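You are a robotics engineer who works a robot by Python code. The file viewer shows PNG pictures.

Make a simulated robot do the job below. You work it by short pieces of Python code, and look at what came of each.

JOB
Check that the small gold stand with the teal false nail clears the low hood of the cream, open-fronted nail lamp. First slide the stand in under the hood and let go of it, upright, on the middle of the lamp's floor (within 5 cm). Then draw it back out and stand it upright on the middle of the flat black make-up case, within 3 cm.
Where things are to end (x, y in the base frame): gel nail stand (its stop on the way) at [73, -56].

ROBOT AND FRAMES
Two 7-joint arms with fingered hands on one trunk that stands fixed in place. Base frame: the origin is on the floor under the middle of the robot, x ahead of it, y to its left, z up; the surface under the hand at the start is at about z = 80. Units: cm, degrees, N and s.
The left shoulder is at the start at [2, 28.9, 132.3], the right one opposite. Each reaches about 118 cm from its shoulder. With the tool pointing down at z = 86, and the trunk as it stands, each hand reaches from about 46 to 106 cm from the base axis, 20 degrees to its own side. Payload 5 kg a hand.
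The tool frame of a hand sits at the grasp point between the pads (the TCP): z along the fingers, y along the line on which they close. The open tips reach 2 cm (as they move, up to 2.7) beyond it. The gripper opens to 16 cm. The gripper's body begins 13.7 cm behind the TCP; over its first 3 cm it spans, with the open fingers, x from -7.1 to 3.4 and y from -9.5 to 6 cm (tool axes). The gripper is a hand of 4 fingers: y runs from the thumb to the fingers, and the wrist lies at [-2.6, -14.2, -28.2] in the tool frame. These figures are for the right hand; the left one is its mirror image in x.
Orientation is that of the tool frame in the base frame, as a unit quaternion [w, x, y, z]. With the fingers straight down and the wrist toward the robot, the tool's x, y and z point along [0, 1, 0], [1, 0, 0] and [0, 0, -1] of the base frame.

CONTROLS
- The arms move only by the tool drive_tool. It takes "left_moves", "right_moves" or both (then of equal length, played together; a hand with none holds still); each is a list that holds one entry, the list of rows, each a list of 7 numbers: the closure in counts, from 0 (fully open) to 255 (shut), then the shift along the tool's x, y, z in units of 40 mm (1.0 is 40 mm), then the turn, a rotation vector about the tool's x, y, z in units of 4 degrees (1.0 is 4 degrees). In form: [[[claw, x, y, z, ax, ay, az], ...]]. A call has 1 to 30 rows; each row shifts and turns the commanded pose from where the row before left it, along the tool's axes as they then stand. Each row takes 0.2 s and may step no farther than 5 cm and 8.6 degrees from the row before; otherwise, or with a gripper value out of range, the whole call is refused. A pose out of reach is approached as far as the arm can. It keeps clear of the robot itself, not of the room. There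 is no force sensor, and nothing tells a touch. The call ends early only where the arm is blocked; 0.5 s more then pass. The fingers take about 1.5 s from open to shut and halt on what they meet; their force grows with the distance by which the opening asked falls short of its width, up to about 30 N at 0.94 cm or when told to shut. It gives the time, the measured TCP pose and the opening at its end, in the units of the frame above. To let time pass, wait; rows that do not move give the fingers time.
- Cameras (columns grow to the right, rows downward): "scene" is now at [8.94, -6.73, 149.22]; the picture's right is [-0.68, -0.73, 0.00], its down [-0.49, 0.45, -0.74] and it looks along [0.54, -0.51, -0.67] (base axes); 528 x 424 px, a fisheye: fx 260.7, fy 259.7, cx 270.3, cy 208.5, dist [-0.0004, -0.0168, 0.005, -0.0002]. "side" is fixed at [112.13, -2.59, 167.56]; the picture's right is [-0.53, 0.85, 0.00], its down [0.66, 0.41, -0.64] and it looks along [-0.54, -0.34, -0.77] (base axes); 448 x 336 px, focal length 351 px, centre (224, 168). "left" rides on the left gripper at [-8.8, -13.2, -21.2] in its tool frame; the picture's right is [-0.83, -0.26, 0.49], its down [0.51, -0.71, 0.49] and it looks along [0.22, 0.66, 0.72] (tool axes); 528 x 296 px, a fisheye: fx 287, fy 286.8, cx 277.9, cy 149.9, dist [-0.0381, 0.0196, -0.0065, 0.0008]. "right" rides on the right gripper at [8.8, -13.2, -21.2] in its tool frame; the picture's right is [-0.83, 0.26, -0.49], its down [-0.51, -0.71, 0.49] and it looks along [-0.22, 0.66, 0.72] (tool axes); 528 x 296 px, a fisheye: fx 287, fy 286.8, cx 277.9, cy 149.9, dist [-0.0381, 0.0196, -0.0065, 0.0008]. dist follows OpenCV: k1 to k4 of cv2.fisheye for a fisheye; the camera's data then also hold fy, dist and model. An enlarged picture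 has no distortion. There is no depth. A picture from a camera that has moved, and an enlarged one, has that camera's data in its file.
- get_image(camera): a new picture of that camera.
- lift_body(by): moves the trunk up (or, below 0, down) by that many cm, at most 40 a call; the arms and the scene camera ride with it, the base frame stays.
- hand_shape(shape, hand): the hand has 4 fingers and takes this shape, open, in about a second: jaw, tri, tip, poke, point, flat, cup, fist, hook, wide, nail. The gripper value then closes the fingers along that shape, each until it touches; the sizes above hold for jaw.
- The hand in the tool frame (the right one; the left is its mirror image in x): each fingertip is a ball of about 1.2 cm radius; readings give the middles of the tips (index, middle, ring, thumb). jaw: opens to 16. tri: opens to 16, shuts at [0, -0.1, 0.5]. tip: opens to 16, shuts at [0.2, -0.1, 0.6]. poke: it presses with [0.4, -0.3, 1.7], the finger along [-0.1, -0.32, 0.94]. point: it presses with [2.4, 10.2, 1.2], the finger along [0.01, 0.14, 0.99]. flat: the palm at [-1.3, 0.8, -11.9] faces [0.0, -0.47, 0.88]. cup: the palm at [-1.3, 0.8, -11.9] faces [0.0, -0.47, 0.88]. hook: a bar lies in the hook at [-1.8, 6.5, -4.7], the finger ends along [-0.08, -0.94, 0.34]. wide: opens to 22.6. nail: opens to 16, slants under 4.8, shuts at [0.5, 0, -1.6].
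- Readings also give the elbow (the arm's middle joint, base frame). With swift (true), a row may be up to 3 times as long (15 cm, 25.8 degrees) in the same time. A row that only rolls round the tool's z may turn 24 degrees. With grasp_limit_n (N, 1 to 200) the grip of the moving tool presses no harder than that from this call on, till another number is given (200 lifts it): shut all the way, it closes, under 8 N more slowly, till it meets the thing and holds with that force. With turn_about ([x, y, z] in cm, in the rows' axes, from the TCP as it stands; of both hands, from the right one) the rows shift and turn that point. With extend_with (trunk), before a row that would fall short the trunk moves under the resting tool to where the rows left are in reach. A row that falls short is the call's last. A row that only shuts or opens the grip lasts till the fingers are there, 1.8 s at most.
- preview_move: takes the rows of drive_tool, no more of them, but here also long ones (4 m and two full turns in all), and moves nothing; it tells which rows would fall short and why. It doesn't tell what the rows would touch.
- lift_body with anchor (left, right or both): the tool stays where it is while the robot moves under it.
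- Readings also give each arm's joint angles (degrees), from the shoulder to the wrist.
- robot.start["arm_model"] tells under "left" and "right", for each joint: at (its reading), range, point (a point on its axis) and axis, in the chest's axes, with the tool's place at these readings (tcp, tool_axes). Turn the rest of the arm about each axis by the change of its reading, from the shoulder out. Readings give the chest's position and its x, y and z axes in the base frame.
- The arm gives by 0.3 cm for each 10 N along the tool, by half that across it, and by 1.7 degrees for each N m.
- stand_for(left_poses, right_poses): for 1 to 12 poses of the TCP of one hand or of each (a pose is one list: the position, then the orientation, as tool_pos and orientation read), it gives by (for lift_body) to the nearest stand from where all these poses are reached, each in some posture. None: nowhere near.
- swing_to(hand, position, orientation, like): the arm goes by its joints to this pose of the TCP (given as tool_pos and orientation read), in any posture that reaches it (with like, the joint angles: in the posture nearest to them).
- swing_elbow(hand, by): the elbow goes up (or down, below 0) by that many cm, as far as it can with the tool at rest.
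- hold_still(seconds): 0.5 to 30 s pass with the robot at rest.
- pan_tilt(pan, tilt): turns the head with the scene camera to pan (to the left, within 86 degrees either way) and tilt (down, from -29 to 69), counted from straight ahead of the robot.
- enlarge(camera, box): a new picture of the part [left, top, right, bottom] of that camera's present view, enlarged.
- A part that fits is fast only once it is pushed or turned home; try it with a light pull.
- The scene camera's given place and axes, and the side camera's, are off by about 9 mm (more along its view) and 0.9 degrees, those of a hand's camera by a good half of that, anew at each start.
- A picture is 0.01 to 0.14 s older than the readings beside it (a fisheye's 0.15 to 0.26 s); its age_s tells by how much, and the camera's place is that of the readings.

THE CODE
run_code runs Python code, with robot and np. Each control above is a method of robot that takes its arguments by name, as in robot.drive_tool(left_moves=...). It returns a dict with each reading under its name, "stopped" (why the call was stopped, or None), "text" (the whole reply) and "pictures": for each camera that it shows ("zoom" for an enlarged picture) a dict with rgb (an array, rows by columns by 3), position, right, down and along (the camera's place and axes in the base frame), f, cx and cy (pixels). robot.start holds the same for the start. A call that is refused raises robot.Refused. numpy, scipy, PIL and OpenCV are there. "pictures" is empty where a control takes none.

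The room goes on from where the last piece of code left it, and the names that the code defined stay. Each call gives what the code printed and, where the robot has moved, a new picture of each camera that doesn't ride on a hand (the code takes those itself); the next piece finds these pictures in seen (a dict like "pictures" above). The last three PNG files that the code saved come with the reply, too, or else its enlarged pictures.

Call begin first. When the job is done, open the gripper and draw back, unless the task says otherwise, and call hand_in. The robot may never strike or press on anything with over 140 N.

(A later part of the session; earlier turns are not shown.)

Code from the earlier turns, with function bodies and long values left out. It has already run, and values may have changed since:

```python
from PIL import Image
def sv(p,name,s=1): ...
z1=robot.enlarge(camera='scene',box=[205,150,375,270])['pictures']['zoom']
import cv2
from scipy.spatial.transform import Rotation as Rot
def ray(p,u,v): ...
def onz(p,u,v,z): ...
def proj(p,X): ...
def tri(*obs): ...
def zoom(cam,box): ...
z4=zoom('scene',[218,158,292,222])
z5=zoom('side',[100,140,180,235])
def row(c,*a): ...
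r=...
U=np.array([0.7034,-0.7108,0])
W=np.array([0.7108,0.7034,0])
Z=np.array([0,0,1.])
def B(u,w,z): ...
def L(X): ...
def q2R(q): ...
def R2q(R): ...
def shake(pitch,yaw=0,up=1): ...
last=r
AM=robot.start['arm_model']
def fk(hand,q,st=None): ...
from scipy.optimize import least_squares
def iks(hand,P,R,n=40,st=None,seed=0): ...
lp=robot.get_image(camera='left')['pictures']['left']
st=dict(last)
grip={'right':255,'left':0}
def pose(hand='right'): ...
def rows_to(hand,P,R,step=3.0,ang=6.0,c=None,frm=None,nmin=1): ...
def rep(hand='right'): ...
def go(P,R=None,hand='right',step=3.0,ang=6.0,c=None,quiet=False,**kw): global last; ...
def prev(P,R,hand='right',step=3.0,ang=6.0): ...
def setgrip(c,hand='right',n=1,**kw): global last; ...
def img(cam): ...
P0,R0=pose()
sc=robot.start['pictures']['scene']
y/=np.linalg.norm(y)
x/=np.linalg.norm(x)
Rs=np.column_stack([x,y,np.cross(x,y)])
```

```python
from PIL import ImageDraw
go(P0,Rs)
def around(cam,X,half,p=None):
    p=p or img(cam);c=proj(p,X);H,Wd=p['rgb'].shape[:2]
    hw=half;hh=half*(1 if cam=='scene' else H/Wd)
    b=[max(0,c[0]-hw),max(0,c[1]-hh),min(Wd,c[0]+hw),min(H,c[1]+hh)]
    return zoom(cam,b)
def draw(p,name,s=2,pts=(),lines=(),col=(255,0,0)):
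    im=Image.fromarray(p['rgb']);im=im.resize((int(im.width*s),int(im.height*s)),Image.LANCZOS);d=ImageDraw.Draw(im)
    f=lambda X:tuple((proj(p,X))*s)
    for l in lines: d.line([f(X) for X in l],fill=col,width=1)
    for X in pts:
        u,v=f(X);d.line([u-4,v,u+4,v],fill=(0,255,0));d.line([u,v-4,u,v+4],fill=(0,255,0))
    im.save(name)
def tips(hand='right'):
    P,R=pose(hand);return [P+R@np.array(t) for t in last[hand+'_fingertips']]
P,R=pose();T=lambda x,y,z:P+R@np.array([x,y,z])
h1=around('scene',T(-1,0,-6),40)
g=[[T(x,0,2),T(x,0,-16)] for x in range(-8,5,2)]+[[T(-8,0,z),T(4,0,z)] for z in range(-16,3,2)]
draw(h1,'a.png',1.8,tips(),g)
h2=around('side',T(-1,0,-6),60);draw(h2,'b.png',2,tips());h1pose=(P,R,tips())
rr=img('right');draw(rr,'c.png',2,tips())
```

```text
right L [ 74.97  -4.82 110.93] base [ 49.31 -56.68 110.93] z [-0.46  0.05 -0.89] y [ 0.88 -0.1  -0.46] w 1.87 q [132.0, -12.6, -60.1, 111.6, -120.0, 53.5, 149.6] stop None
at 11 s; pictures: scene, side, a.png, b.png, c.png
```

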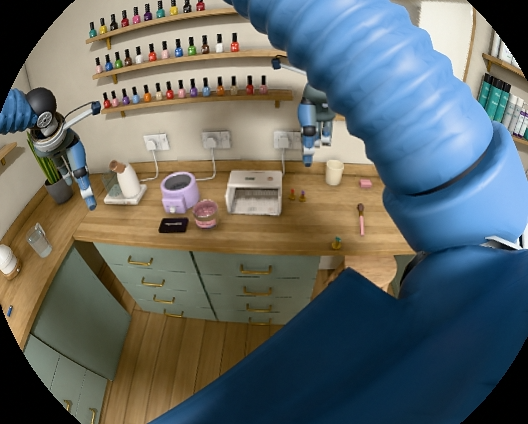

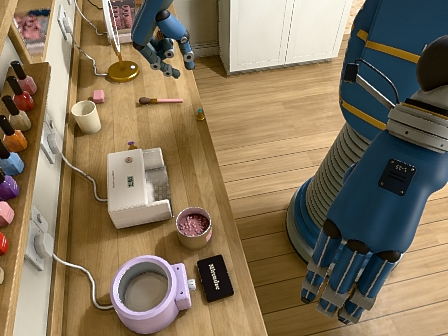

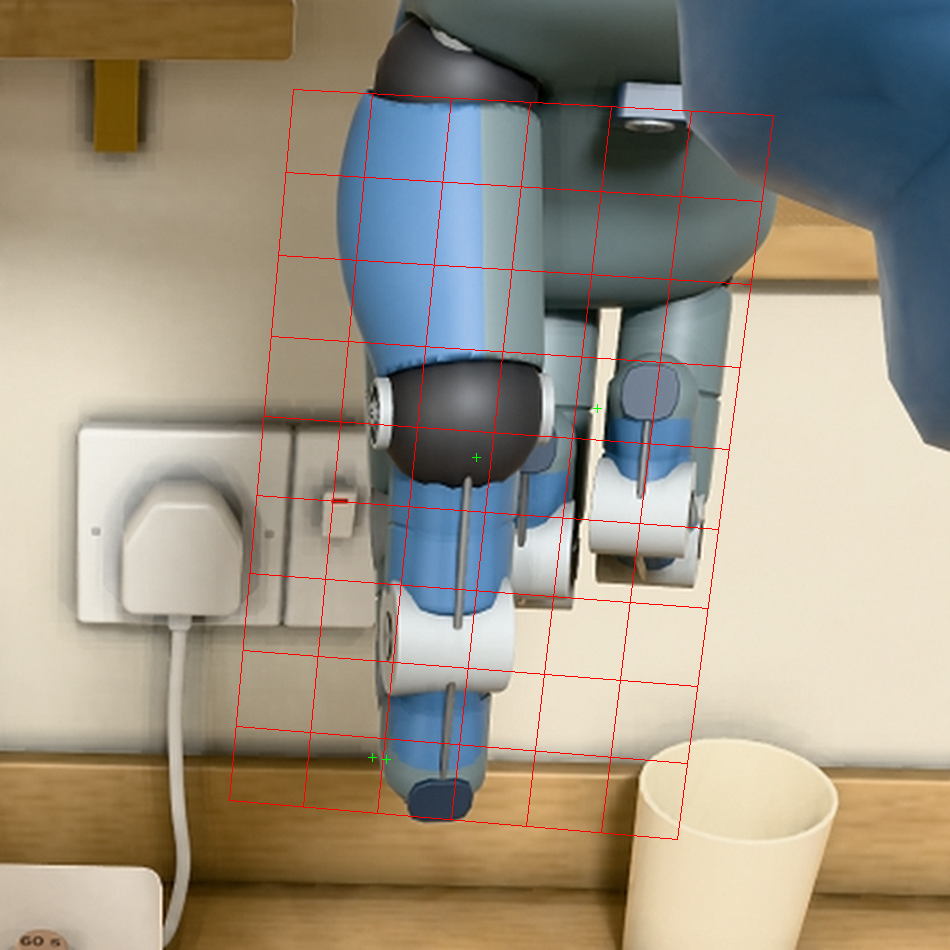

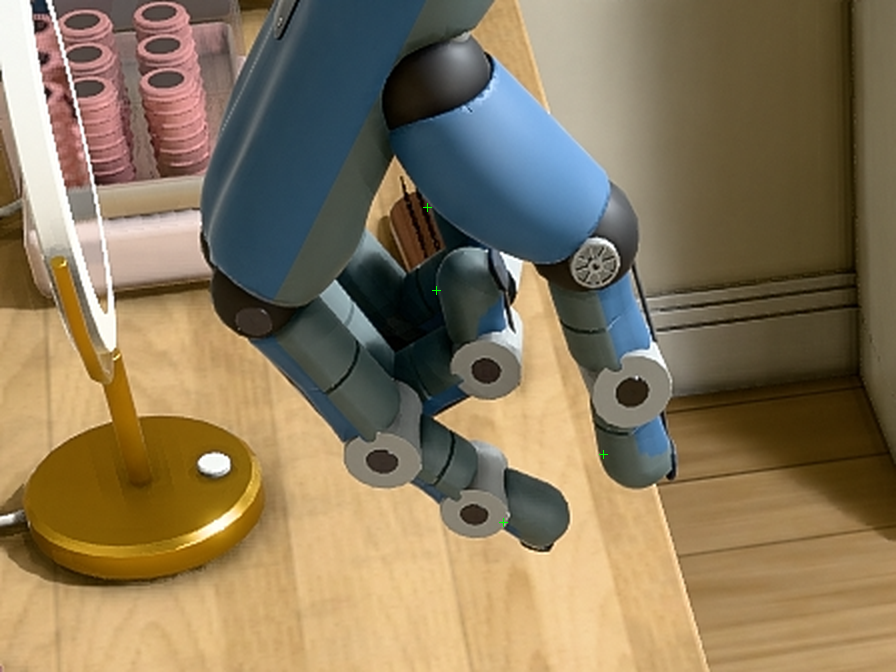

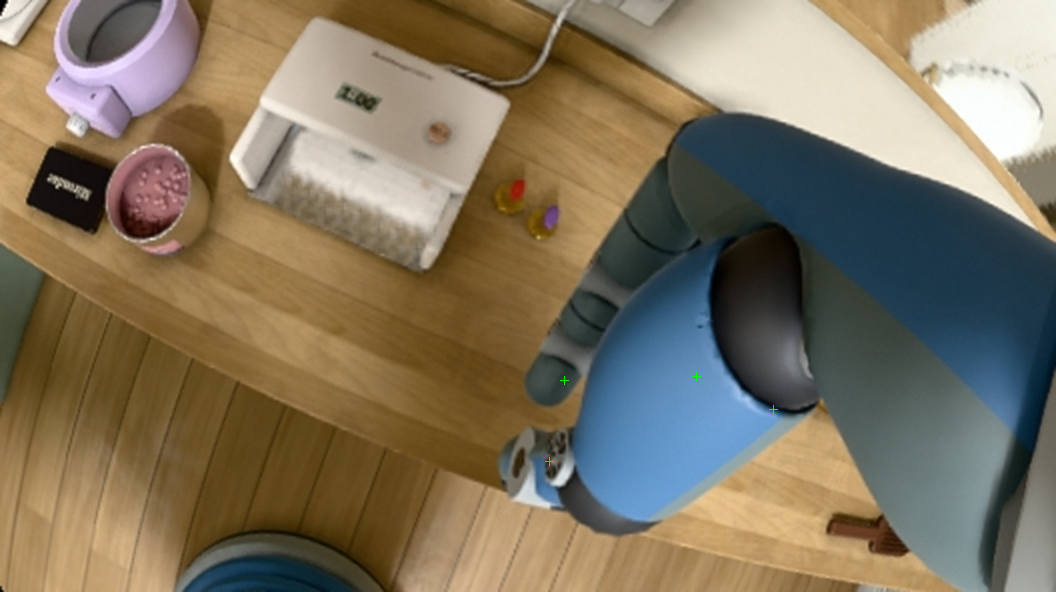

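```python
LM={'teal':[34.92,-61.38,83.97],'button':[69.47,-62.29,90.1],'disp':[75.23,-56.72,89.77],'txt':[83.1,-24.13,80.83]}
LM['purple']=tri((z1,294,213),(z5,384/2,22/2))[0];LM['red']=onz(z1,263,207,84)
LM={k:np.array(v) for k,v in LM.items()};print(LM)
OBS=[]
def seg(name,rgb):
    hsv=cv2.cvtColor(cv2.GaussianBlur(rgb,(0,0),1.5),cv2.COLOR_RGB2HSV).astype(int);h,s,v=hsv[...,0]*2,hsv[...,1],hsv[...,2]
    if name=='teal': m=(h>150)&(h<195)&(s>110)&(v>40)
    if name=='purple': m=(h>255)&(h<315)&(s>70)
    if name=='red': m=((h>340)|(h<10))&(s>130)
    if name=='disp': m=(h>70)&(h<180)&(s>18)
    if name=='button': m=(h<32)&(s>60)&(v>80)
    if name=='txt':
        dark=cv2.morphologyEx((v<60).astype(np.uint8),cv2.MORPH_CLOSE,np.ones((61,61),np.uint8));dark=cv2.erode(dark,np.ones((15,15),np.uint8))
        m=(v>110)&(dark>0);m=cv2.morphologyEx(m.astype(np.uint8),cv2.MORPH_CLOSE,np.ones((25,25),np.uint8))
    return cv2.morphologyEx(m.astype(np.uint8),cv2.MORPH_CLOSE,np.ones((9,9),np.uint8))
def collect(cam,names=None,fname='a.png'):
    p=img(cam);H,Wd=p['rgb'].shape[:2];tiles=[]
    for k in names or LM:
        c=proj(p,LM[k]);hw=44 if cam!='side' else 37;hh=hw*(H/Wd)
        if not(12<c[0]<Wd-12 and 12<c[1]<H-12) or (LM[k]-p['position'])@p['along']<0: continue
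        cx=np.clip(c[0],hw,Wd-hw);cy=np.clip(c[1],hh,H-hh)
        z=zoom(cam,[cx-hw,cy-hh,cx+hw,cy+hh]);m=seg(k,z['rgb']);e=proj(z,LM[k])
        cs,_=cv2.findContours(m,cv2.RETR_EXTERNAL,cv2.CHAIN_APPROX_NONE);best=None
        for cc in cs:
            hl=cv2.convexHull(cc);M=cv2.moments(hl)
            if M['m00']<120: continue
            ce=np.array([M['m10'],M['m01']])/M['m00'];d=np.linalg.norm(ce-e)
            if d<130 and(best is None or d<best[0]): best=(d,ce,hl)
        im=z['rgb'].copy();ce=e
        if best:
            ce=best[1];cv2.polylines(im,[best[2]],True,(0,255,0),1);cv2.drawMarker(im,tuple(int(round(t)) for t in ce),(255,255,0),0,8)
            OBS.append(dict(cam=cam,k=k,p={a:b for a,b in z.items() if a!='rgb'},uv=ce+0.5,pose=pose(cam) if cam in('left','right') else None,id=len(OBS)))
        im=cv2.getRectSubPix(im,(260,260),(float(ce[0]),float(ce[1])))
        cv2.putText(im,(str(len(OBS)-1) if best else 'none')+' '+k,(4,16),0,0.6,(255,0,0),2);tiles.append(im)
    while len(tiles)%3 or not tiles: tiles.append(np.zeros((260,260,3),np.uint8))
    Image.fromarray(np.vstack([np.hstack(tiles[i:i+3]) for i in range(0,len(tiles),3)])).save(fname)
    return p
collect('right',fname='a.png');collect('scene',fname='b.png');collect('side',fname='c.png')
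lampR1=around('right',B(90,12.5,84),85)
```

```text
{'teal': array([ 34.92, -61.38,  83.97]), 'button': array([ 69.47, -62.29,  90.1 ]), 'disp': array([ 75.23, -56.72,  89.77]), 'txt': array([ 83.1 , -24.13,  80.83]), 'purple': array([ 60.05, -71.58,  83.68]), 'red': array([ 63.88, -70.  ,  84.  ])}
at 11 s; pictures: a.png, b.png, c.png
```

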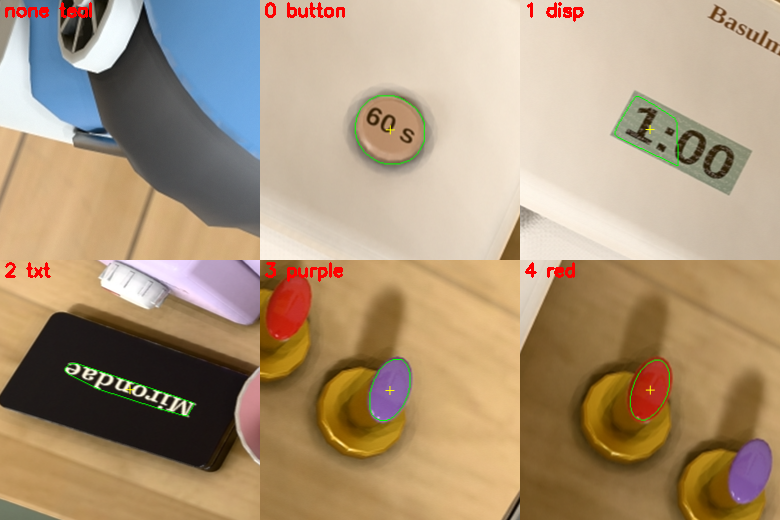

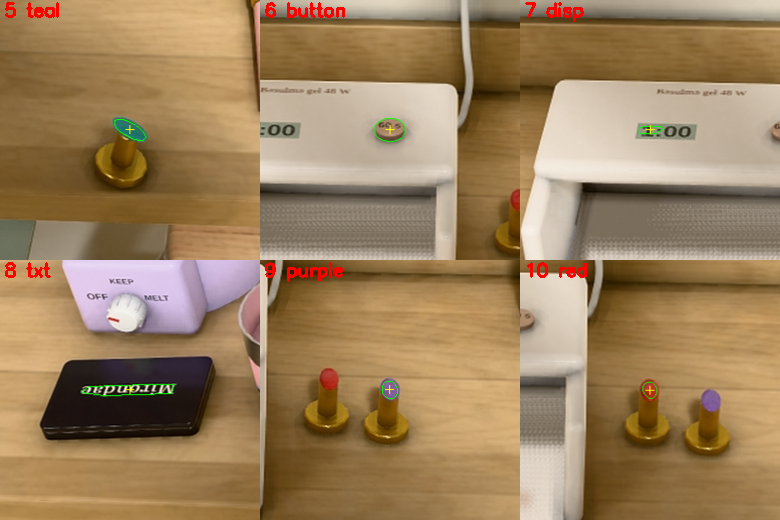

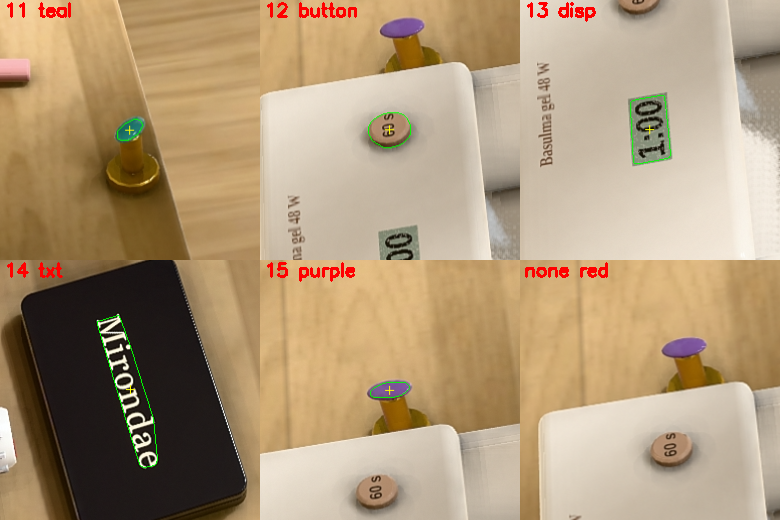

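```python
_seg=seg
def seg(name,rgb):
    g=cv2.GaussianBlur(rgb,(0,0),1.0).astype(float)
    if name=='disp':
        r_=g[...,0];wh=np.percentile(r_,90);m=(r_<0.83*wh).astype(np.uint8)
        gr=(g[...,1]>g[...,0]*1.0)&(m>0)
        n,lab,stt,_=cv2.connectedComponentsWithStats(m);out=np.zeros_like(m)
        for i in range(1,n):
            if 300<stt[i,4]<30000 and gr[lab==i].mean()>0.2: out[lab==i]=1
        return out
    if name=='txt':
        v=g.max(2);dark=cv2.morphologyEx((v<70).astype(np.uint8),cv2.MORPH_CLOSE,np.ones((45,45),np.uint8));dark=cv2.erode(dark,np.ones((15,15),np.uint8))
        m=((g.min(2)>75)&(dark>0)).astype(np.uint8)
        n,lab,stt,_=cv2.connectedComponentsWithStats(cv2.dilate(m,np.ones((15,15),np.uint8)))
        out=np.zeros_like(m)
        if n>1:
            i=1+np.argmax([m[lab==i].sum() for i in range(1,n)]);pts=cv2.findNonZero((m*(lab==i)).astype(np.uint8));cv2.fillConvexPoly(out,cv2.convexHull(pts),1)
        return out
    return _seg(name,rgb)
OBS.clear()
collect('right',fname='a.png');collect('scene',fname='b.png');collect('side',fname='c.png')
Pt=B(70,-8,108);Rt=shake(42,0)
so=[q for q in iks('right',Pt,Rt,30)]
for q in sorted(so,key=lambda q:(q[5]>0,q[2])): print('   ',q.round(0),'elbow',L(fk('right',q)[2][3]).round(0))
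```

```text
[ 141.  -20.  -11.  139.  -79.  -36. -126.] elbow [ 32.  12. 163.]
    [ 141.  -20.  -11.  139.  -79.  -36. -126.] elbow [ 32.  12. 163.]
    [ 139.   29.   14.  139.  -96.  -88. -123.] elbow [ 57. -13. 160.]
    [ 128.   49.   32.  139. -103. -112. -128.] elbow [ 63. -23. 149.]
    [141. -21. -11. 139. 101.  35.  54.] elbow [ 32.  13. 163.]
    [141. -20. -11. 139. 101.  36.  54.] elbow [ 32.  12. 163.]
    [143.   9.   4. 139.  90.  67.  58.] elbow [ 47.  -2. 165.]
    [133.  44.  26. 139.  79. 105.  54.] elbow [ 62. -21. 153.]
    [131.  46.  28. 139.  78. 108.  53.] elbow [ 63. -22. 151.]
    [130.  48.  30. 139.  78. 110.  53.] elbow [ 63. -23. 150.]
    [129.  49.  31. 139.  77. 111.  53.] elbow [ 63. -23. 149.]
    [129.  49.  32. 139.  77. 111.  53.] elbow [ 63. -23. 149.]
    [129.  49.  32. 140.  77. 111.  52.] elbow [ 63. -23. 149.]
    [128.  49.  32. 139.  77. 112.  53.] elbow [ 63. -23. 149.]
    [127.  50.  33. 139.  76. 113.  52.] elbow [ 64. -24. 148.]
    [127.  50.  34. 139.  76. 113.  52.] elbow [ 64. -24. 148.]
    [127.  50.  34. 139.  76. 113.  52.] elbow [ 64. -24. 148.]
at 11 s; pictures: a.png, b.png, c.png
```

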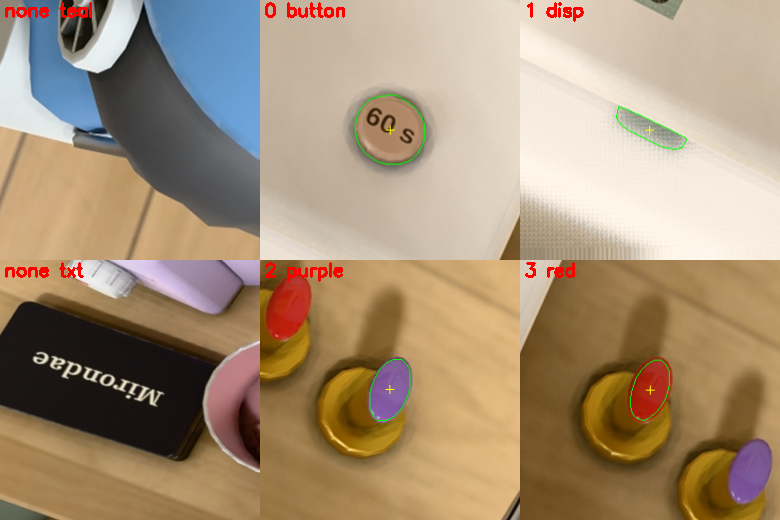

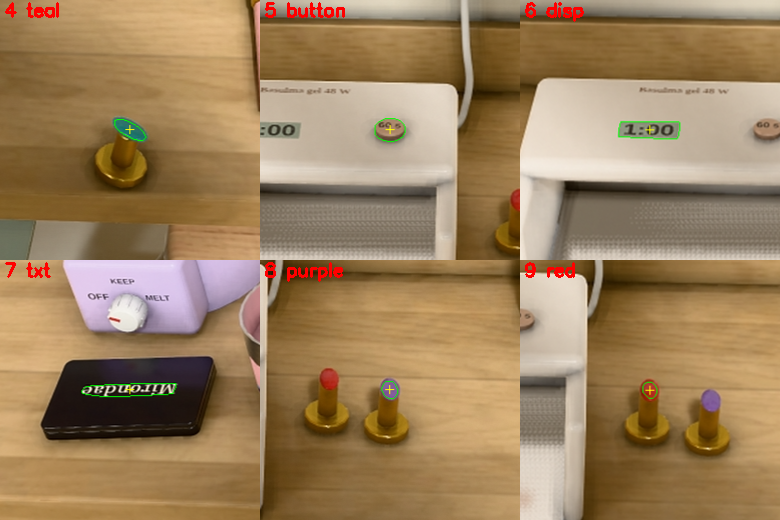

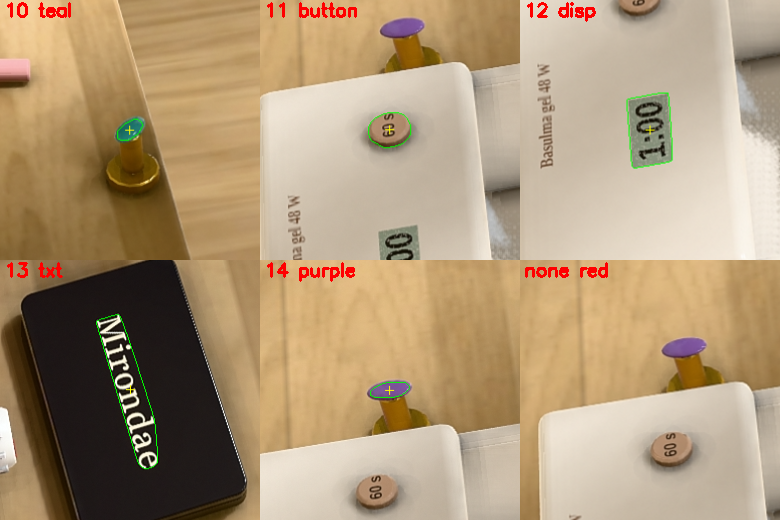

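```python
BAD={1,7}
_seg2=seg
def seg(name,rgb):
    g=cv2.GaussianBlur(rgb,(0,0),1.0).astype(float)
    if name=='disp':
        r_=g[...,0];bg=cv2.morphologyEx(r_.astype(np.uint8),cv2.MORPH_CLOSE,np.ones((101,101),np.uint8)).astype(float)
        m=((r_<0.85*bg)&(bg>150)).astype(np.uint8);gr=(g[...,1]>g[...,0]*0.99)
        n,lab,stt,_=cv2.connectedComponentsWithStats(m);out=np.zeros_like(m)
        for i in range(1,n):
            k=lab==i
            if 300<stt[i,4]<40000 and gr[k].mean()>0.15 and np.percentile(r_[k],5)<85: out[k]=1
        return out
    if name=='txt':
        v=g.max(2);dk=(v<75).astype(np.uint8);n,lab,stt,_=cv2.connectedComponentsWithStats(dk);i=1+np.argmax(stt[1:,4])
        cs,_=cv2.findContours((lab==i).astype(np.uint8),cv2.RETR_EXTERNAL,cv2.CHAIN_APPROX_NONE);dark=np.zeros_like(dk);cv2.drawContours(dark,cs,-1,1,-1);dark=cv2.erode(dark,np.ones((19,19),np.uint8))
        m=((g.min(2)>70)&(dark>0)).astype(np.uint8);out=np.zeros_like(m)
        if m.sum()>20: cv2.fillConvexPoly(out,cv2.convexHull(cv2.findNonZero(m)),1)
        return out
    return _seg(name,rgb)
collect('right',['disp','txt'],'a.png');collect('scene',['txt'],'b.png')
q0=np.array(last['right_joint angles'])
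for qt in ([143,9,4,139,90,67,58],[139,15,6,139,-92,-74,-122]):
    print(qt)
    for s in np.linspace(0,1,9):
        p,Rr,pts=fk('right',q0+(np.array(qt)-q0)*s);print('  tcp',L(p).round(0),'wrist',L(pts[5]).round(0),'elbow',L(pts[3]).round(0))
prev(Pt,Rt)
```

```text
[143, 9, 4, 139, 90, 67, 58]
  tcp [ 74.  -5. 112.] wrist [ 74.  -8. 143.] elbow [ 41.  10. 161.]
  tcp [ 75.   7. 110.] wrist [ 72.  -7. 138.] elbow [ 42.   9. 161.]
  tcp [ 78.  16. 112.] wrist [ 70.  -6. 133.] elbow [ 43.   7. 162.]
  tcp [ 82.  21. 116.] wrist [ 67.  -4. 130.] elbow [ 44.   6. 163.]
  tcp [ 86.  20. 119.] wrist [ 64.  -2. 127.] elbow [ 45.   4. 163.]
  tcp [ 88.  15. 119.] wrist [ 60.   1. 125.] elbow [ 46.   2. 164.]
  tcp [ 87.   7. 117.] wrist [ 56.   3. 124.] elbow [ 46.   1. 164.]
  tcp [ 81.  -1. 113.] wrist [ 52.   5. 124.] elbow [ 47.  -1. 165.]
  tcp [ 70.  -7. 108.] wrist [ 47.   7. 125.] elbow [ 47.  -3. 166.]
[139, 15, 6, 139, -92, -74, -122]
  tcp [ 74.  -5. 112.] wrist [ 74.  -8. 143.] elbow [ 41.  10. 161.]
  tcp [ 75.  -9. 106.] wrist [ 73.  -8. 137.] elbow [ 43.   9. 161.]
  tcp [ 76. -13. 102.] wrist [ 70.  -6. 132.] elbow [ 44.   7. 161.]
  tcp [ 77. -16. 100.] wrist [ 67.  -5. 128.] elbow [ 46.   5. 162.]
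  tcp [ 77. -18. 100.] wrist [ 64.  -2. 124.] elbow [ 47.   3. 162.]
  tcp [ 77. -17. 102.] wrist [ 60.  -0. 122.] elbow [ 49.   1. 162.]
  tcp [ 76. -14. 103.] wrist [ 56.   2. 122.] elbow [ 50.  -1. 162.]
  tcp [ 73. -11. 105.] wrist [ 52.   4. 122.] elbow [ 51.  -3. 163.]
  tcp [ 70.  -9. 106.] wrist [ 47.   6. 123.] elbow [ 52.  -5. 163.]
right hand would fall short: row 13 (row 13: joint 2, 4 at its end (1 is at the shoulder); short by 0.6 cm and 6.0 degrees; another posture of the arm reaches the last pose; with extend_with the robot looks for a place from which the rows are in reach)
right fingertips at the last pose, as now bent (base frame): [[42.3, -57.5, 107.8], [39.1, -50.4, 111.8], [37.4, -47.9, 110.5], [45.2, -54.0, 107.8]]
at 11 s; pictures: scene, side, a.png, b.png
```

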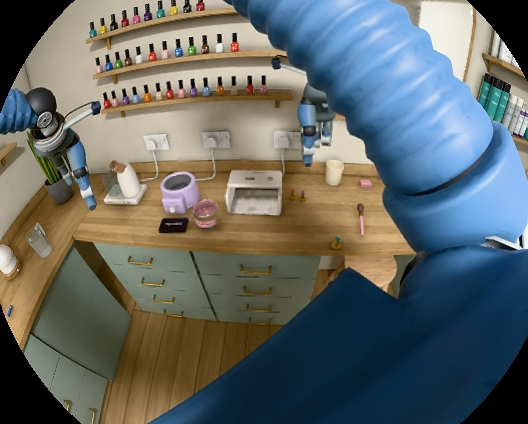

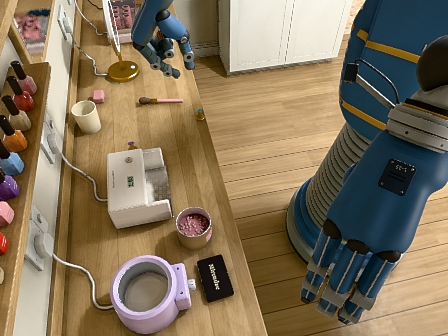

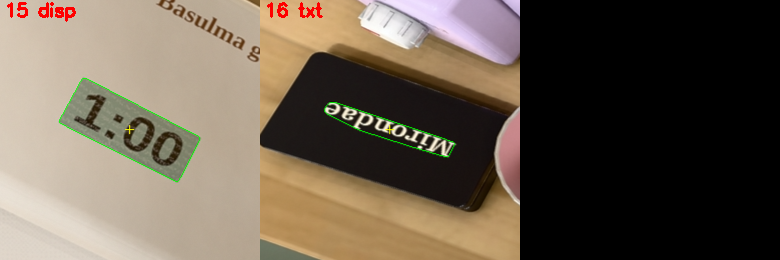

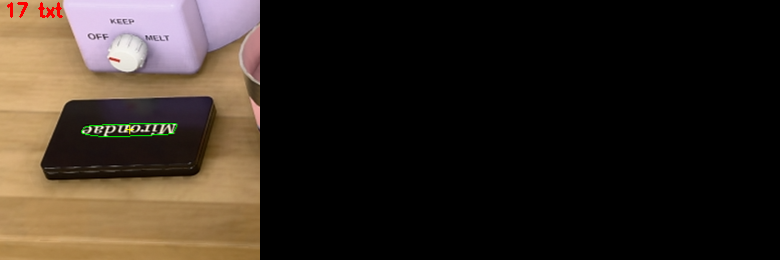

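```python
P0,R0=pose()
Pn=B(66,-22,104)
prev(Pn,R0)
```

```text
every row is in reach
right fingertips at the last pose, as now bent (base frame): [[31.9, -63.6, 102.4], [31.2, -65.8, 110.8], [29.0, -67.7, 112.2], [29.3, -60.8, 104.7]]
at 11 s; pictures: scene, side
```

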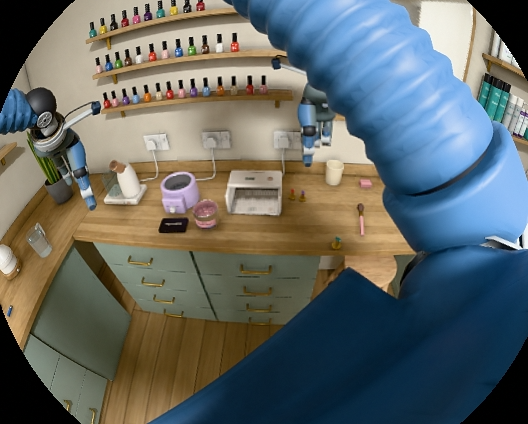

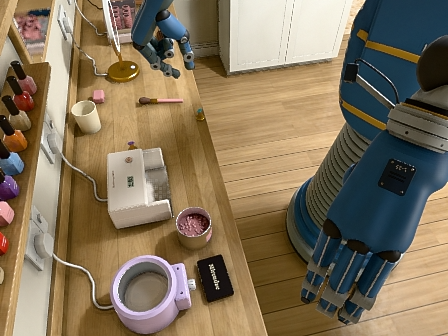

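```python
go(Pn,R0)
p=collect('right',fname='a.png');sv(p,'b.png',2)
standR1=around('right',LM['teal']-[0,0,2],44);sv(standR1,'c.png',2)
```

```text
right L [ 66.02 -22.11 103.85] base [ 30.72 -62.48 103.85] z [-0.46  0.05 -0.89] y [ 0.88 -0.09 -0.46] w 1.87 q [140.3, 3.9, -62.4, 128.5, -111.9, 36.5, 117.8] stop None
at 13 s; pictures: scene, side, a.png, b.png, c.png
```

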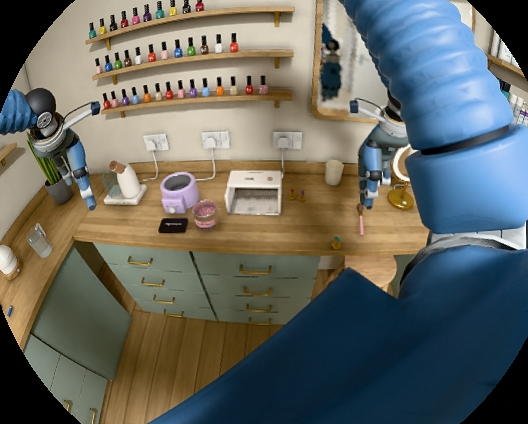

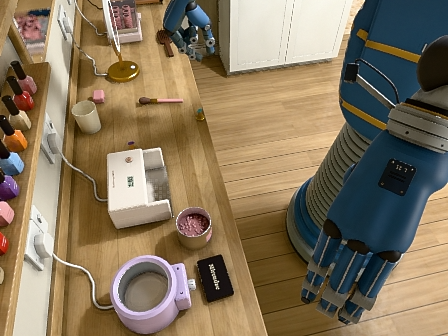

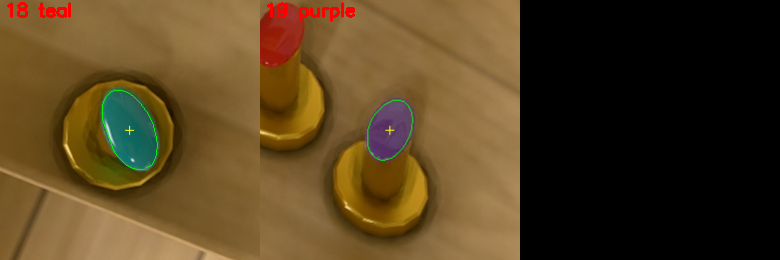

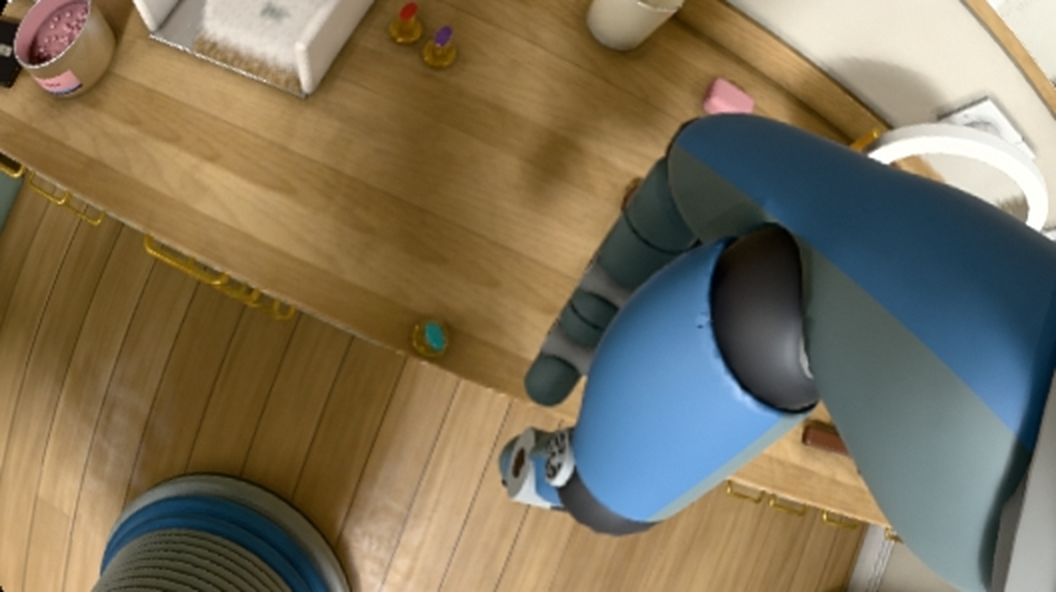

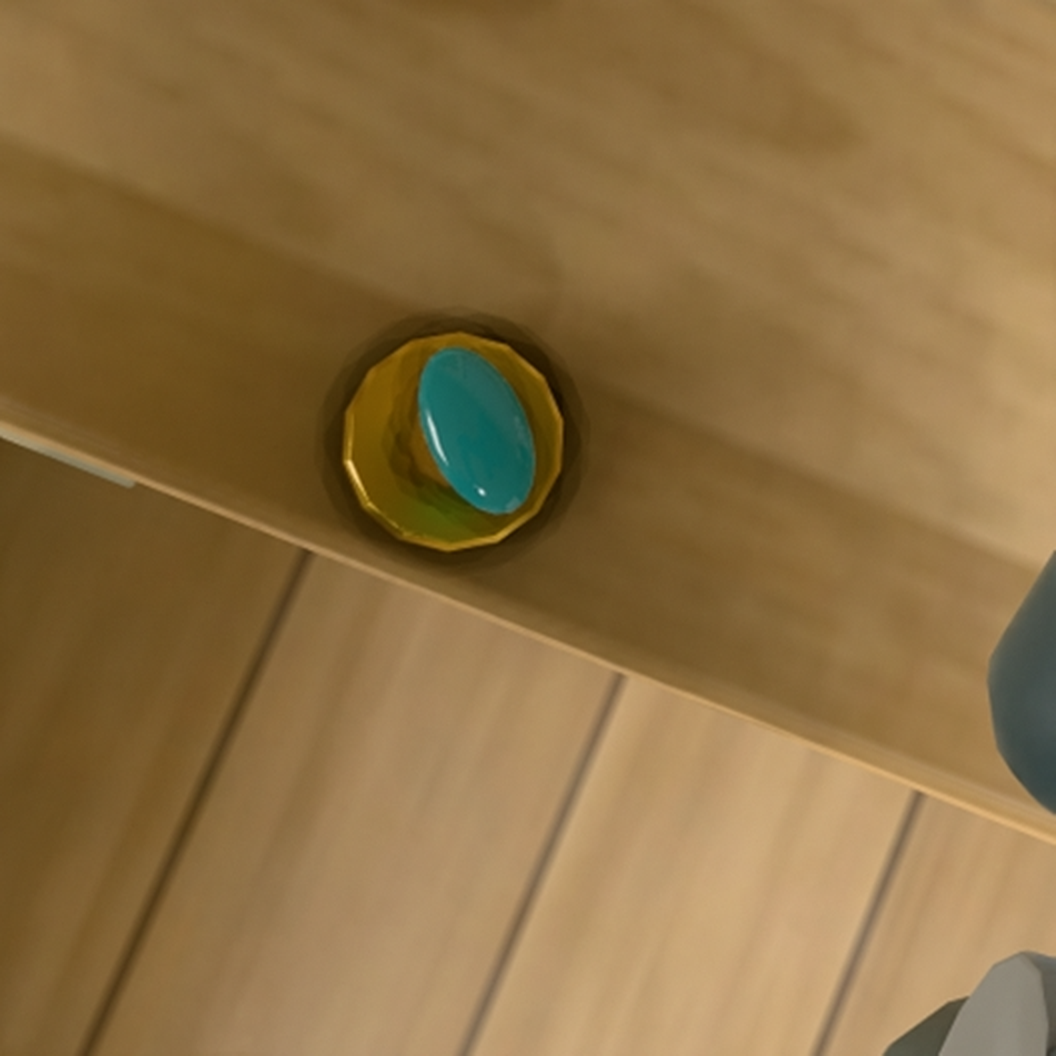

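```python
q0=np.array(last['right_joint angles']);qt=[143,9,4,139,90,67,58]
for s in np.linspace(0,1,9):
    p,Rr,pts=fk('right',q0+(np.array(qt)-q0)*s);print('  tcp',L(p).round(0),'wrist',L(pts[5]).round(0),'elbow',L(pts[3]).round(0))
try:
    last=robot.swing_to(hand='right',position=[float(v) for v in Pt],orientation=R2q(Rt),like=qt);rep();print(last['text'])
    p=collect('right',fname='a.png');sv(p,'b.png',2)
except robot.Refused as e: print('refused',e)
```

```text
tcp [ 65. -22. 104.] wrist [ 65. -25. 136.] elbow [ 47.  -2. 165.]
  tcp [ 70. -10. 103.] wrist [ 65. -21. 133.] elbow [ 47.  -2. 165.]
  tcp [ 75.  -1. 105.] wrist [ 64. -17. 130.] elbow [ 47.  -2. 165.]
  tcp [ 80.   5. 108.] wrist [ 62. -12. 128.] elbow [ 48.  -3. 165.]
  tcp [ 83.   7. 111.] wrist [ 60.  -8. 126.] elbow [ 48.  -3. 165.]
  tcp [ 85.   6. 112.] wrist [ 57.  -4. 125.] elbow [ 48.  -3. 165.]
  tcp [ 84.   2. 112.] wrist [ 54.   0. 124.] elbow [ 48.  -3. 165.]
  tcp [ 79.  -3. 110.] wrist [ 51.   3. 125.] elbow [ 47.  -3. 165.]
  tcp [ 70.  -8. 108.] wrist [ 47.   6. 125.] elbow [ 47.  -3. 165.]
right L [ 70.07  -7.93 108.06] base [ 43.65 -55.38 108.06] z [ 0.74  0.   -0.67] y [ 0. -1. -0.] w 1.87 q [143.8, 8.3, 3.7, 140.9, 90.0, 66.5, 58.3] stop None
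time_s: 19.6
left_tool_pos: [79.86, -1.12, 113.63]
left_orientation: [-0.002, 0.707, 0.707, 0.0]
left_width: 15.92
left_shape: jaw
left_fingertips: [[-1.08, 9.11, 0.45], [1.85, 9.17, 0.56], [4.79, 9.24, -0.01], [-0.01, -9.29, 0.3]]
left_joint angles: [126.4, 6.1, 48.7, 82.9, 95.1, 48.9, -104.8]
left_elbow: [39.3, 30.76, 156.89]
right_tool_pos: [43.65, -55.38, 108.06]
right_orientation: [0.155, 0.844, -0.351, 0.375]
right_width: 1.87
right_shape: tip
right_fingertips: [[0.31, 2.22, 0.68], [-1.6, -0.48, -7.34], [-4.49, -1.08, -8.71], [-0.1, -2.31, 0.41]]
right_joint angles: [143.8, 8.3, 3.7, 140.9, 90.0, 66.5, 58.3]
right_elbow: [30.93, -35.32, 165.69]
trunk travel left (down, up): [-32.5, 36.5]
chest position: [0.9, -0.31, 132.23]
chest axes: [[1.0, 0.0, -0.0072], [0.0, 1.0, 0.0018], [0.0072, -0.0018, 1.0]]
head pan, tilt: [-42.7, 41.6]
at 20 s; pictures: scene, side, a.png, b.png
```

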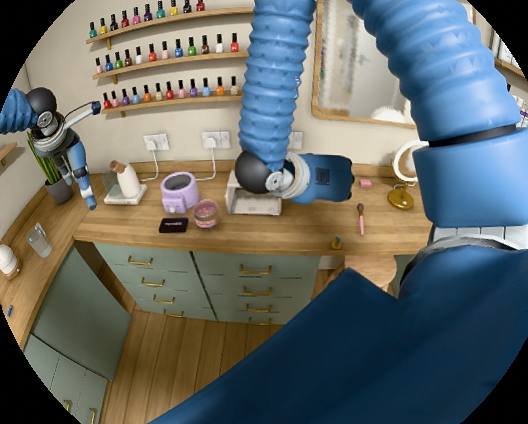

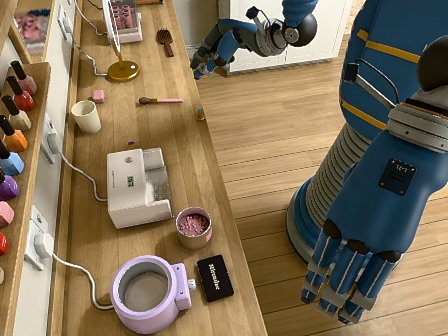

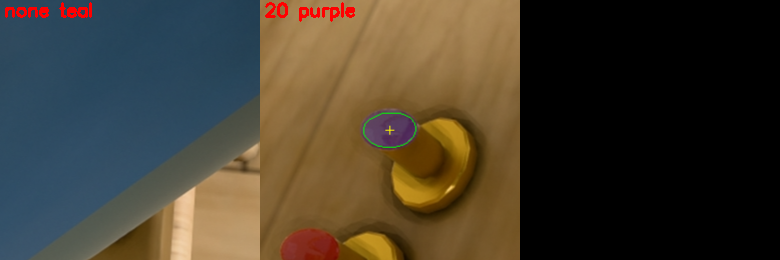

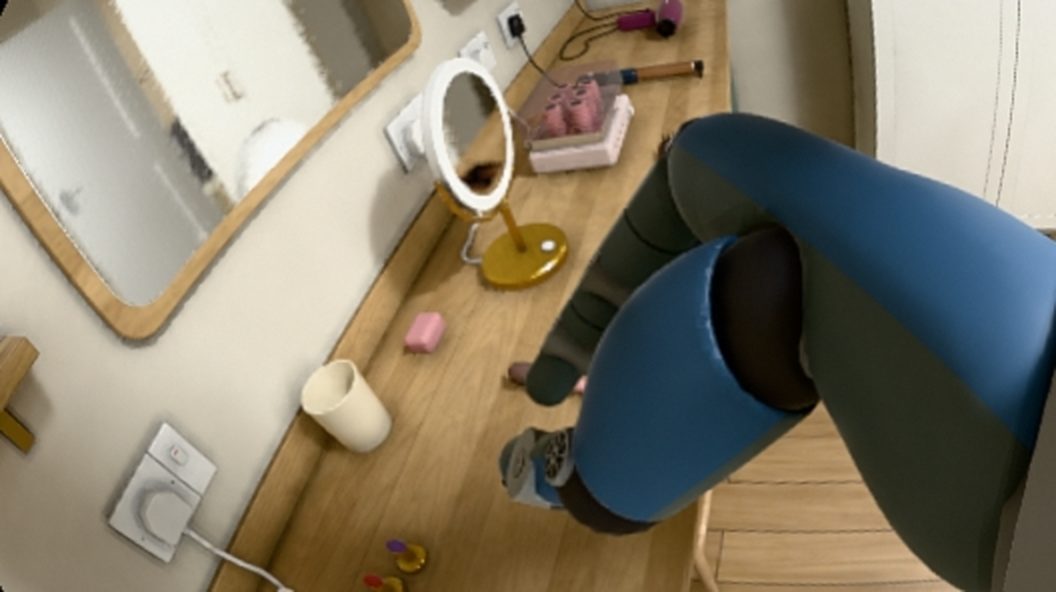

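```python
Pn=B(72,14,98);prev(Pn,Rt)
go(Pn,Rt)
p=collect('right',fname='a.png');sv(p,'b.png',2)
lampR2=around('right',B(90,12.5,84),110);sv(lampR2,'c.png',2)
```

```text
every row is in reach
right fingertips at the last pose, as now bent (base frame): [[59.5, -43.5, 97.7], [56.3, -36.4, 101.7], [54.7, -33.9, 100.4], [62.4, -40.0, 97.6]]
right L [72.07 13.84 97.93] base [ 60.53 -41.49  97.93] z [ 0.75 -0.01 -0.67] y [-0.01 -1.    0.01] w 1.87 q [122.1, -2.3, 16.6, 107.6, 105.4, 74.1, 49.0] stop None
at 22 s; pictures: scene, side, a.png, b.png, c.png
```

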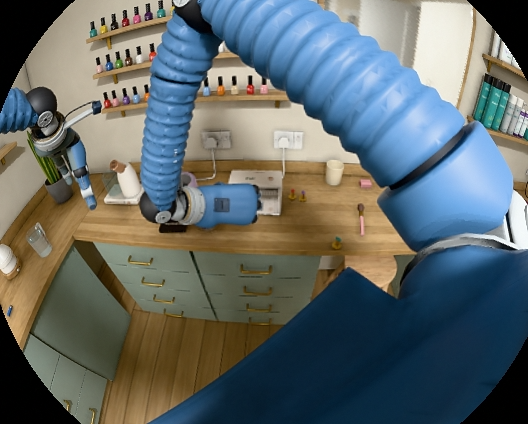

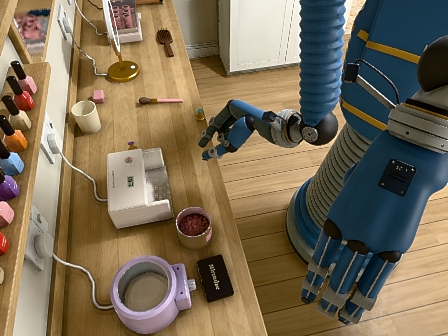

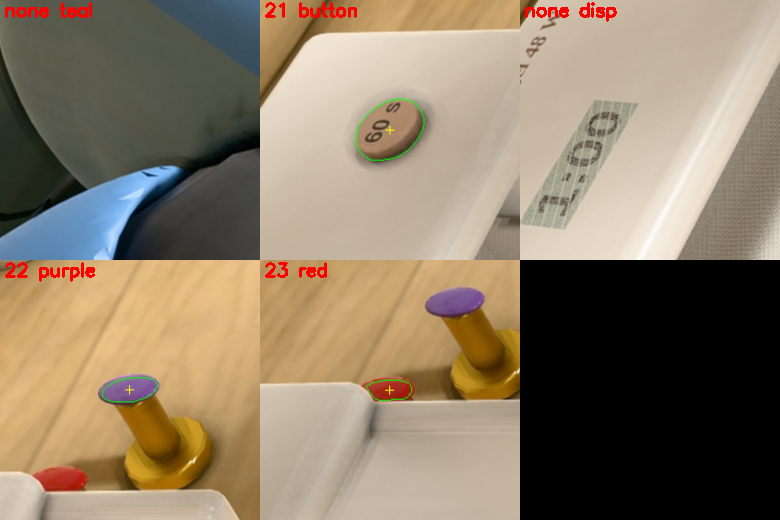

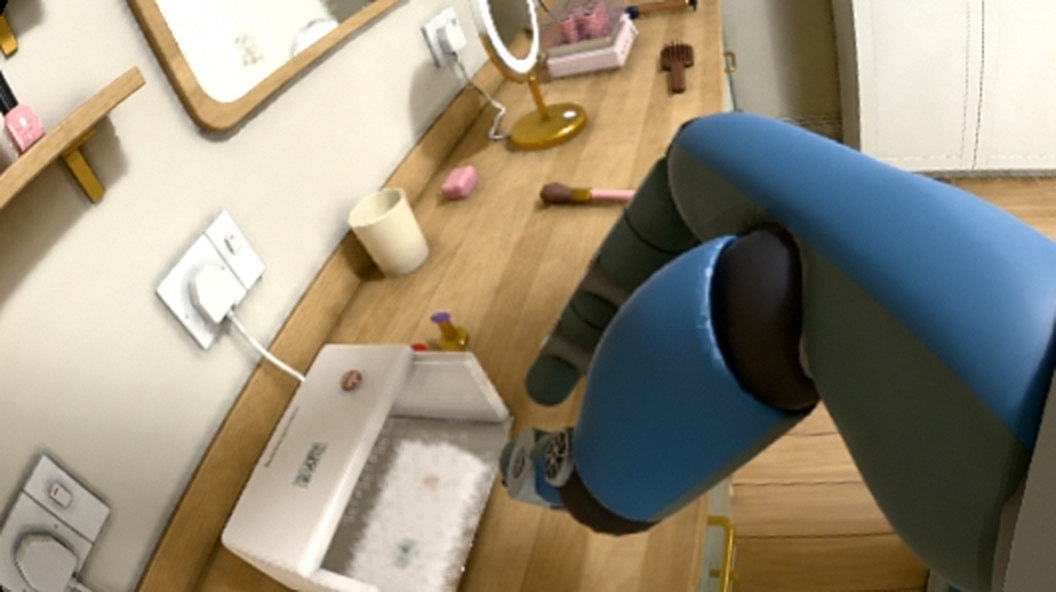

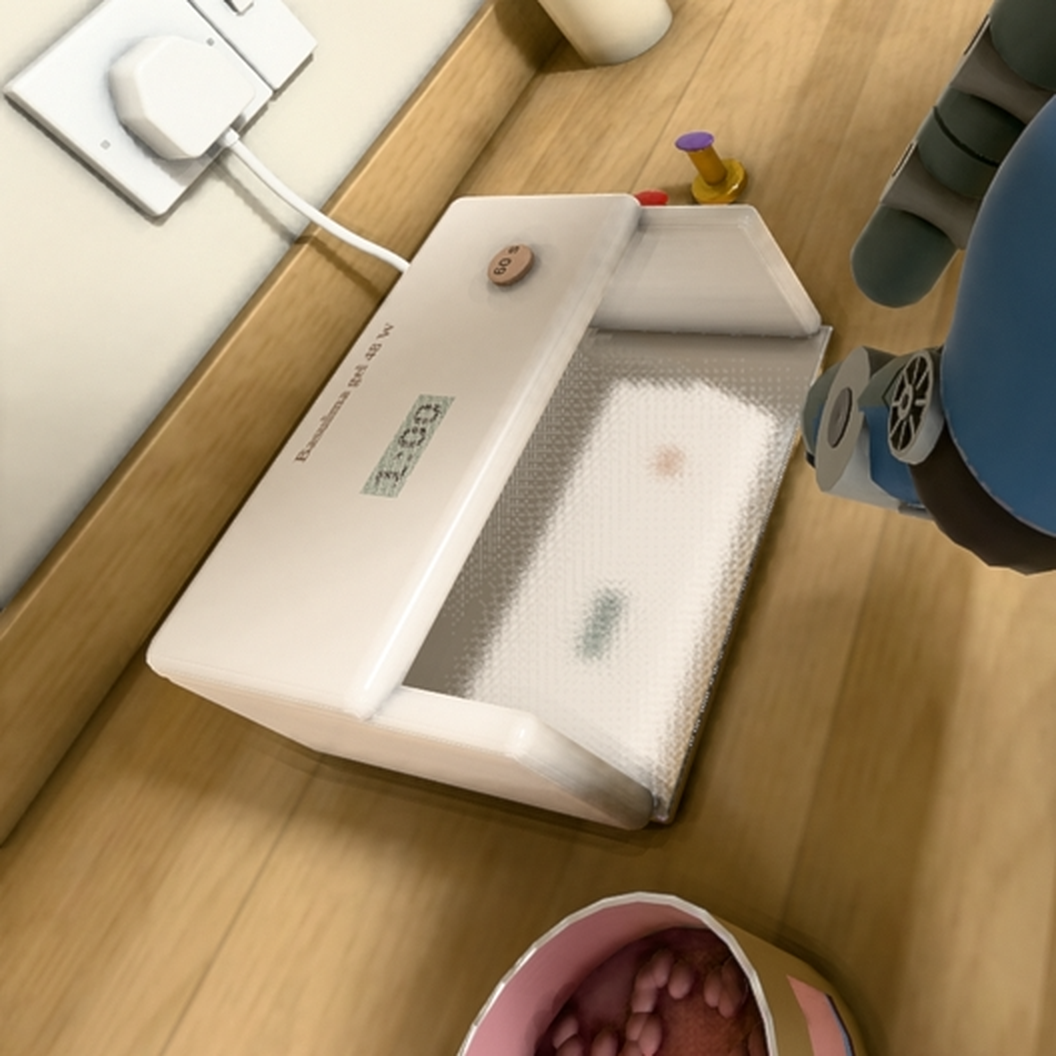

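```python
BAD|={23}
def addobs(cam,k,p,uv,ps=None):
    OBS.append(dict(cam=cam,k=k,p={a:b for a,b in p.items() if a!='rgb'},uv=np.array(uv,float),pose=ps or(pose(cam) if cam in('left','right') else None),id=len(OBS)))
def diag(a,b,c,d):
    h=lambda p:np.r_[p,1.];x=np.cross(np.cross(h(a),h(c)),np.cross(h(b),h(d)));return x[:2]/x[2]
poseR2=pose()
addobs('right','disp',lampR2,diag((420,395),(454,397),(397,497),(360,493))/2)
LM['floorFR']=np.array([59.77,-58.17,80.34]);LM['floorFL']=np.array([73.91,-44.18,80.01])
addobs('right','floorFR',lampR2,(831/2,327/2));addobs('right','floorFL',lampR2,(667/2,818/2))
addobs('scene','floorFR',z4,(747/1.7,746/1.7));addobs('scene','floorFL',z4,(136/1.7,736/1.7))
addobs('side','floorFR',z5,(627/2,181/2));addobs('side','floorFL',z5,(685/2,545/2))
AUTO=['teal','button','disp','txt','purple','red']
tipR=around('right',tips()[0],44);sv(tipR,'c.png',2);tipRpose=(pose(),tips())
Rl=shake(20,-10)
Pn=B(66,4,96);prev(Pn,Rl);go(Pn,Rl)
p=collect('right',AUTO,fname='a.png')
lampR3=around('right',B(90,12.5,84),110);sv(lampR3,'b.png',2);poseR3=pose()
```

```text
every row is in reach
right fingertips at the last pose, as now bent (base frame): [[47.9, -46.0, 96.0], [45.4, -37.6, 97.0], [44.6, -35.5, 94.7], [51.4, -43.1, 95.8]]
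right L [66.03  3.97 95.97] base [ 49.27 -44.14  95.97] z [ 0.93 -0.16 -0.35] y [-0.17 -0.99 -0.  ] w 1.87 q [110.7, -10.2, 13.4, 112.8, 106.9, 82.0, 83.0] stop None
at 24 s; pictures: scene, side, c.png, a.png, b.png
```

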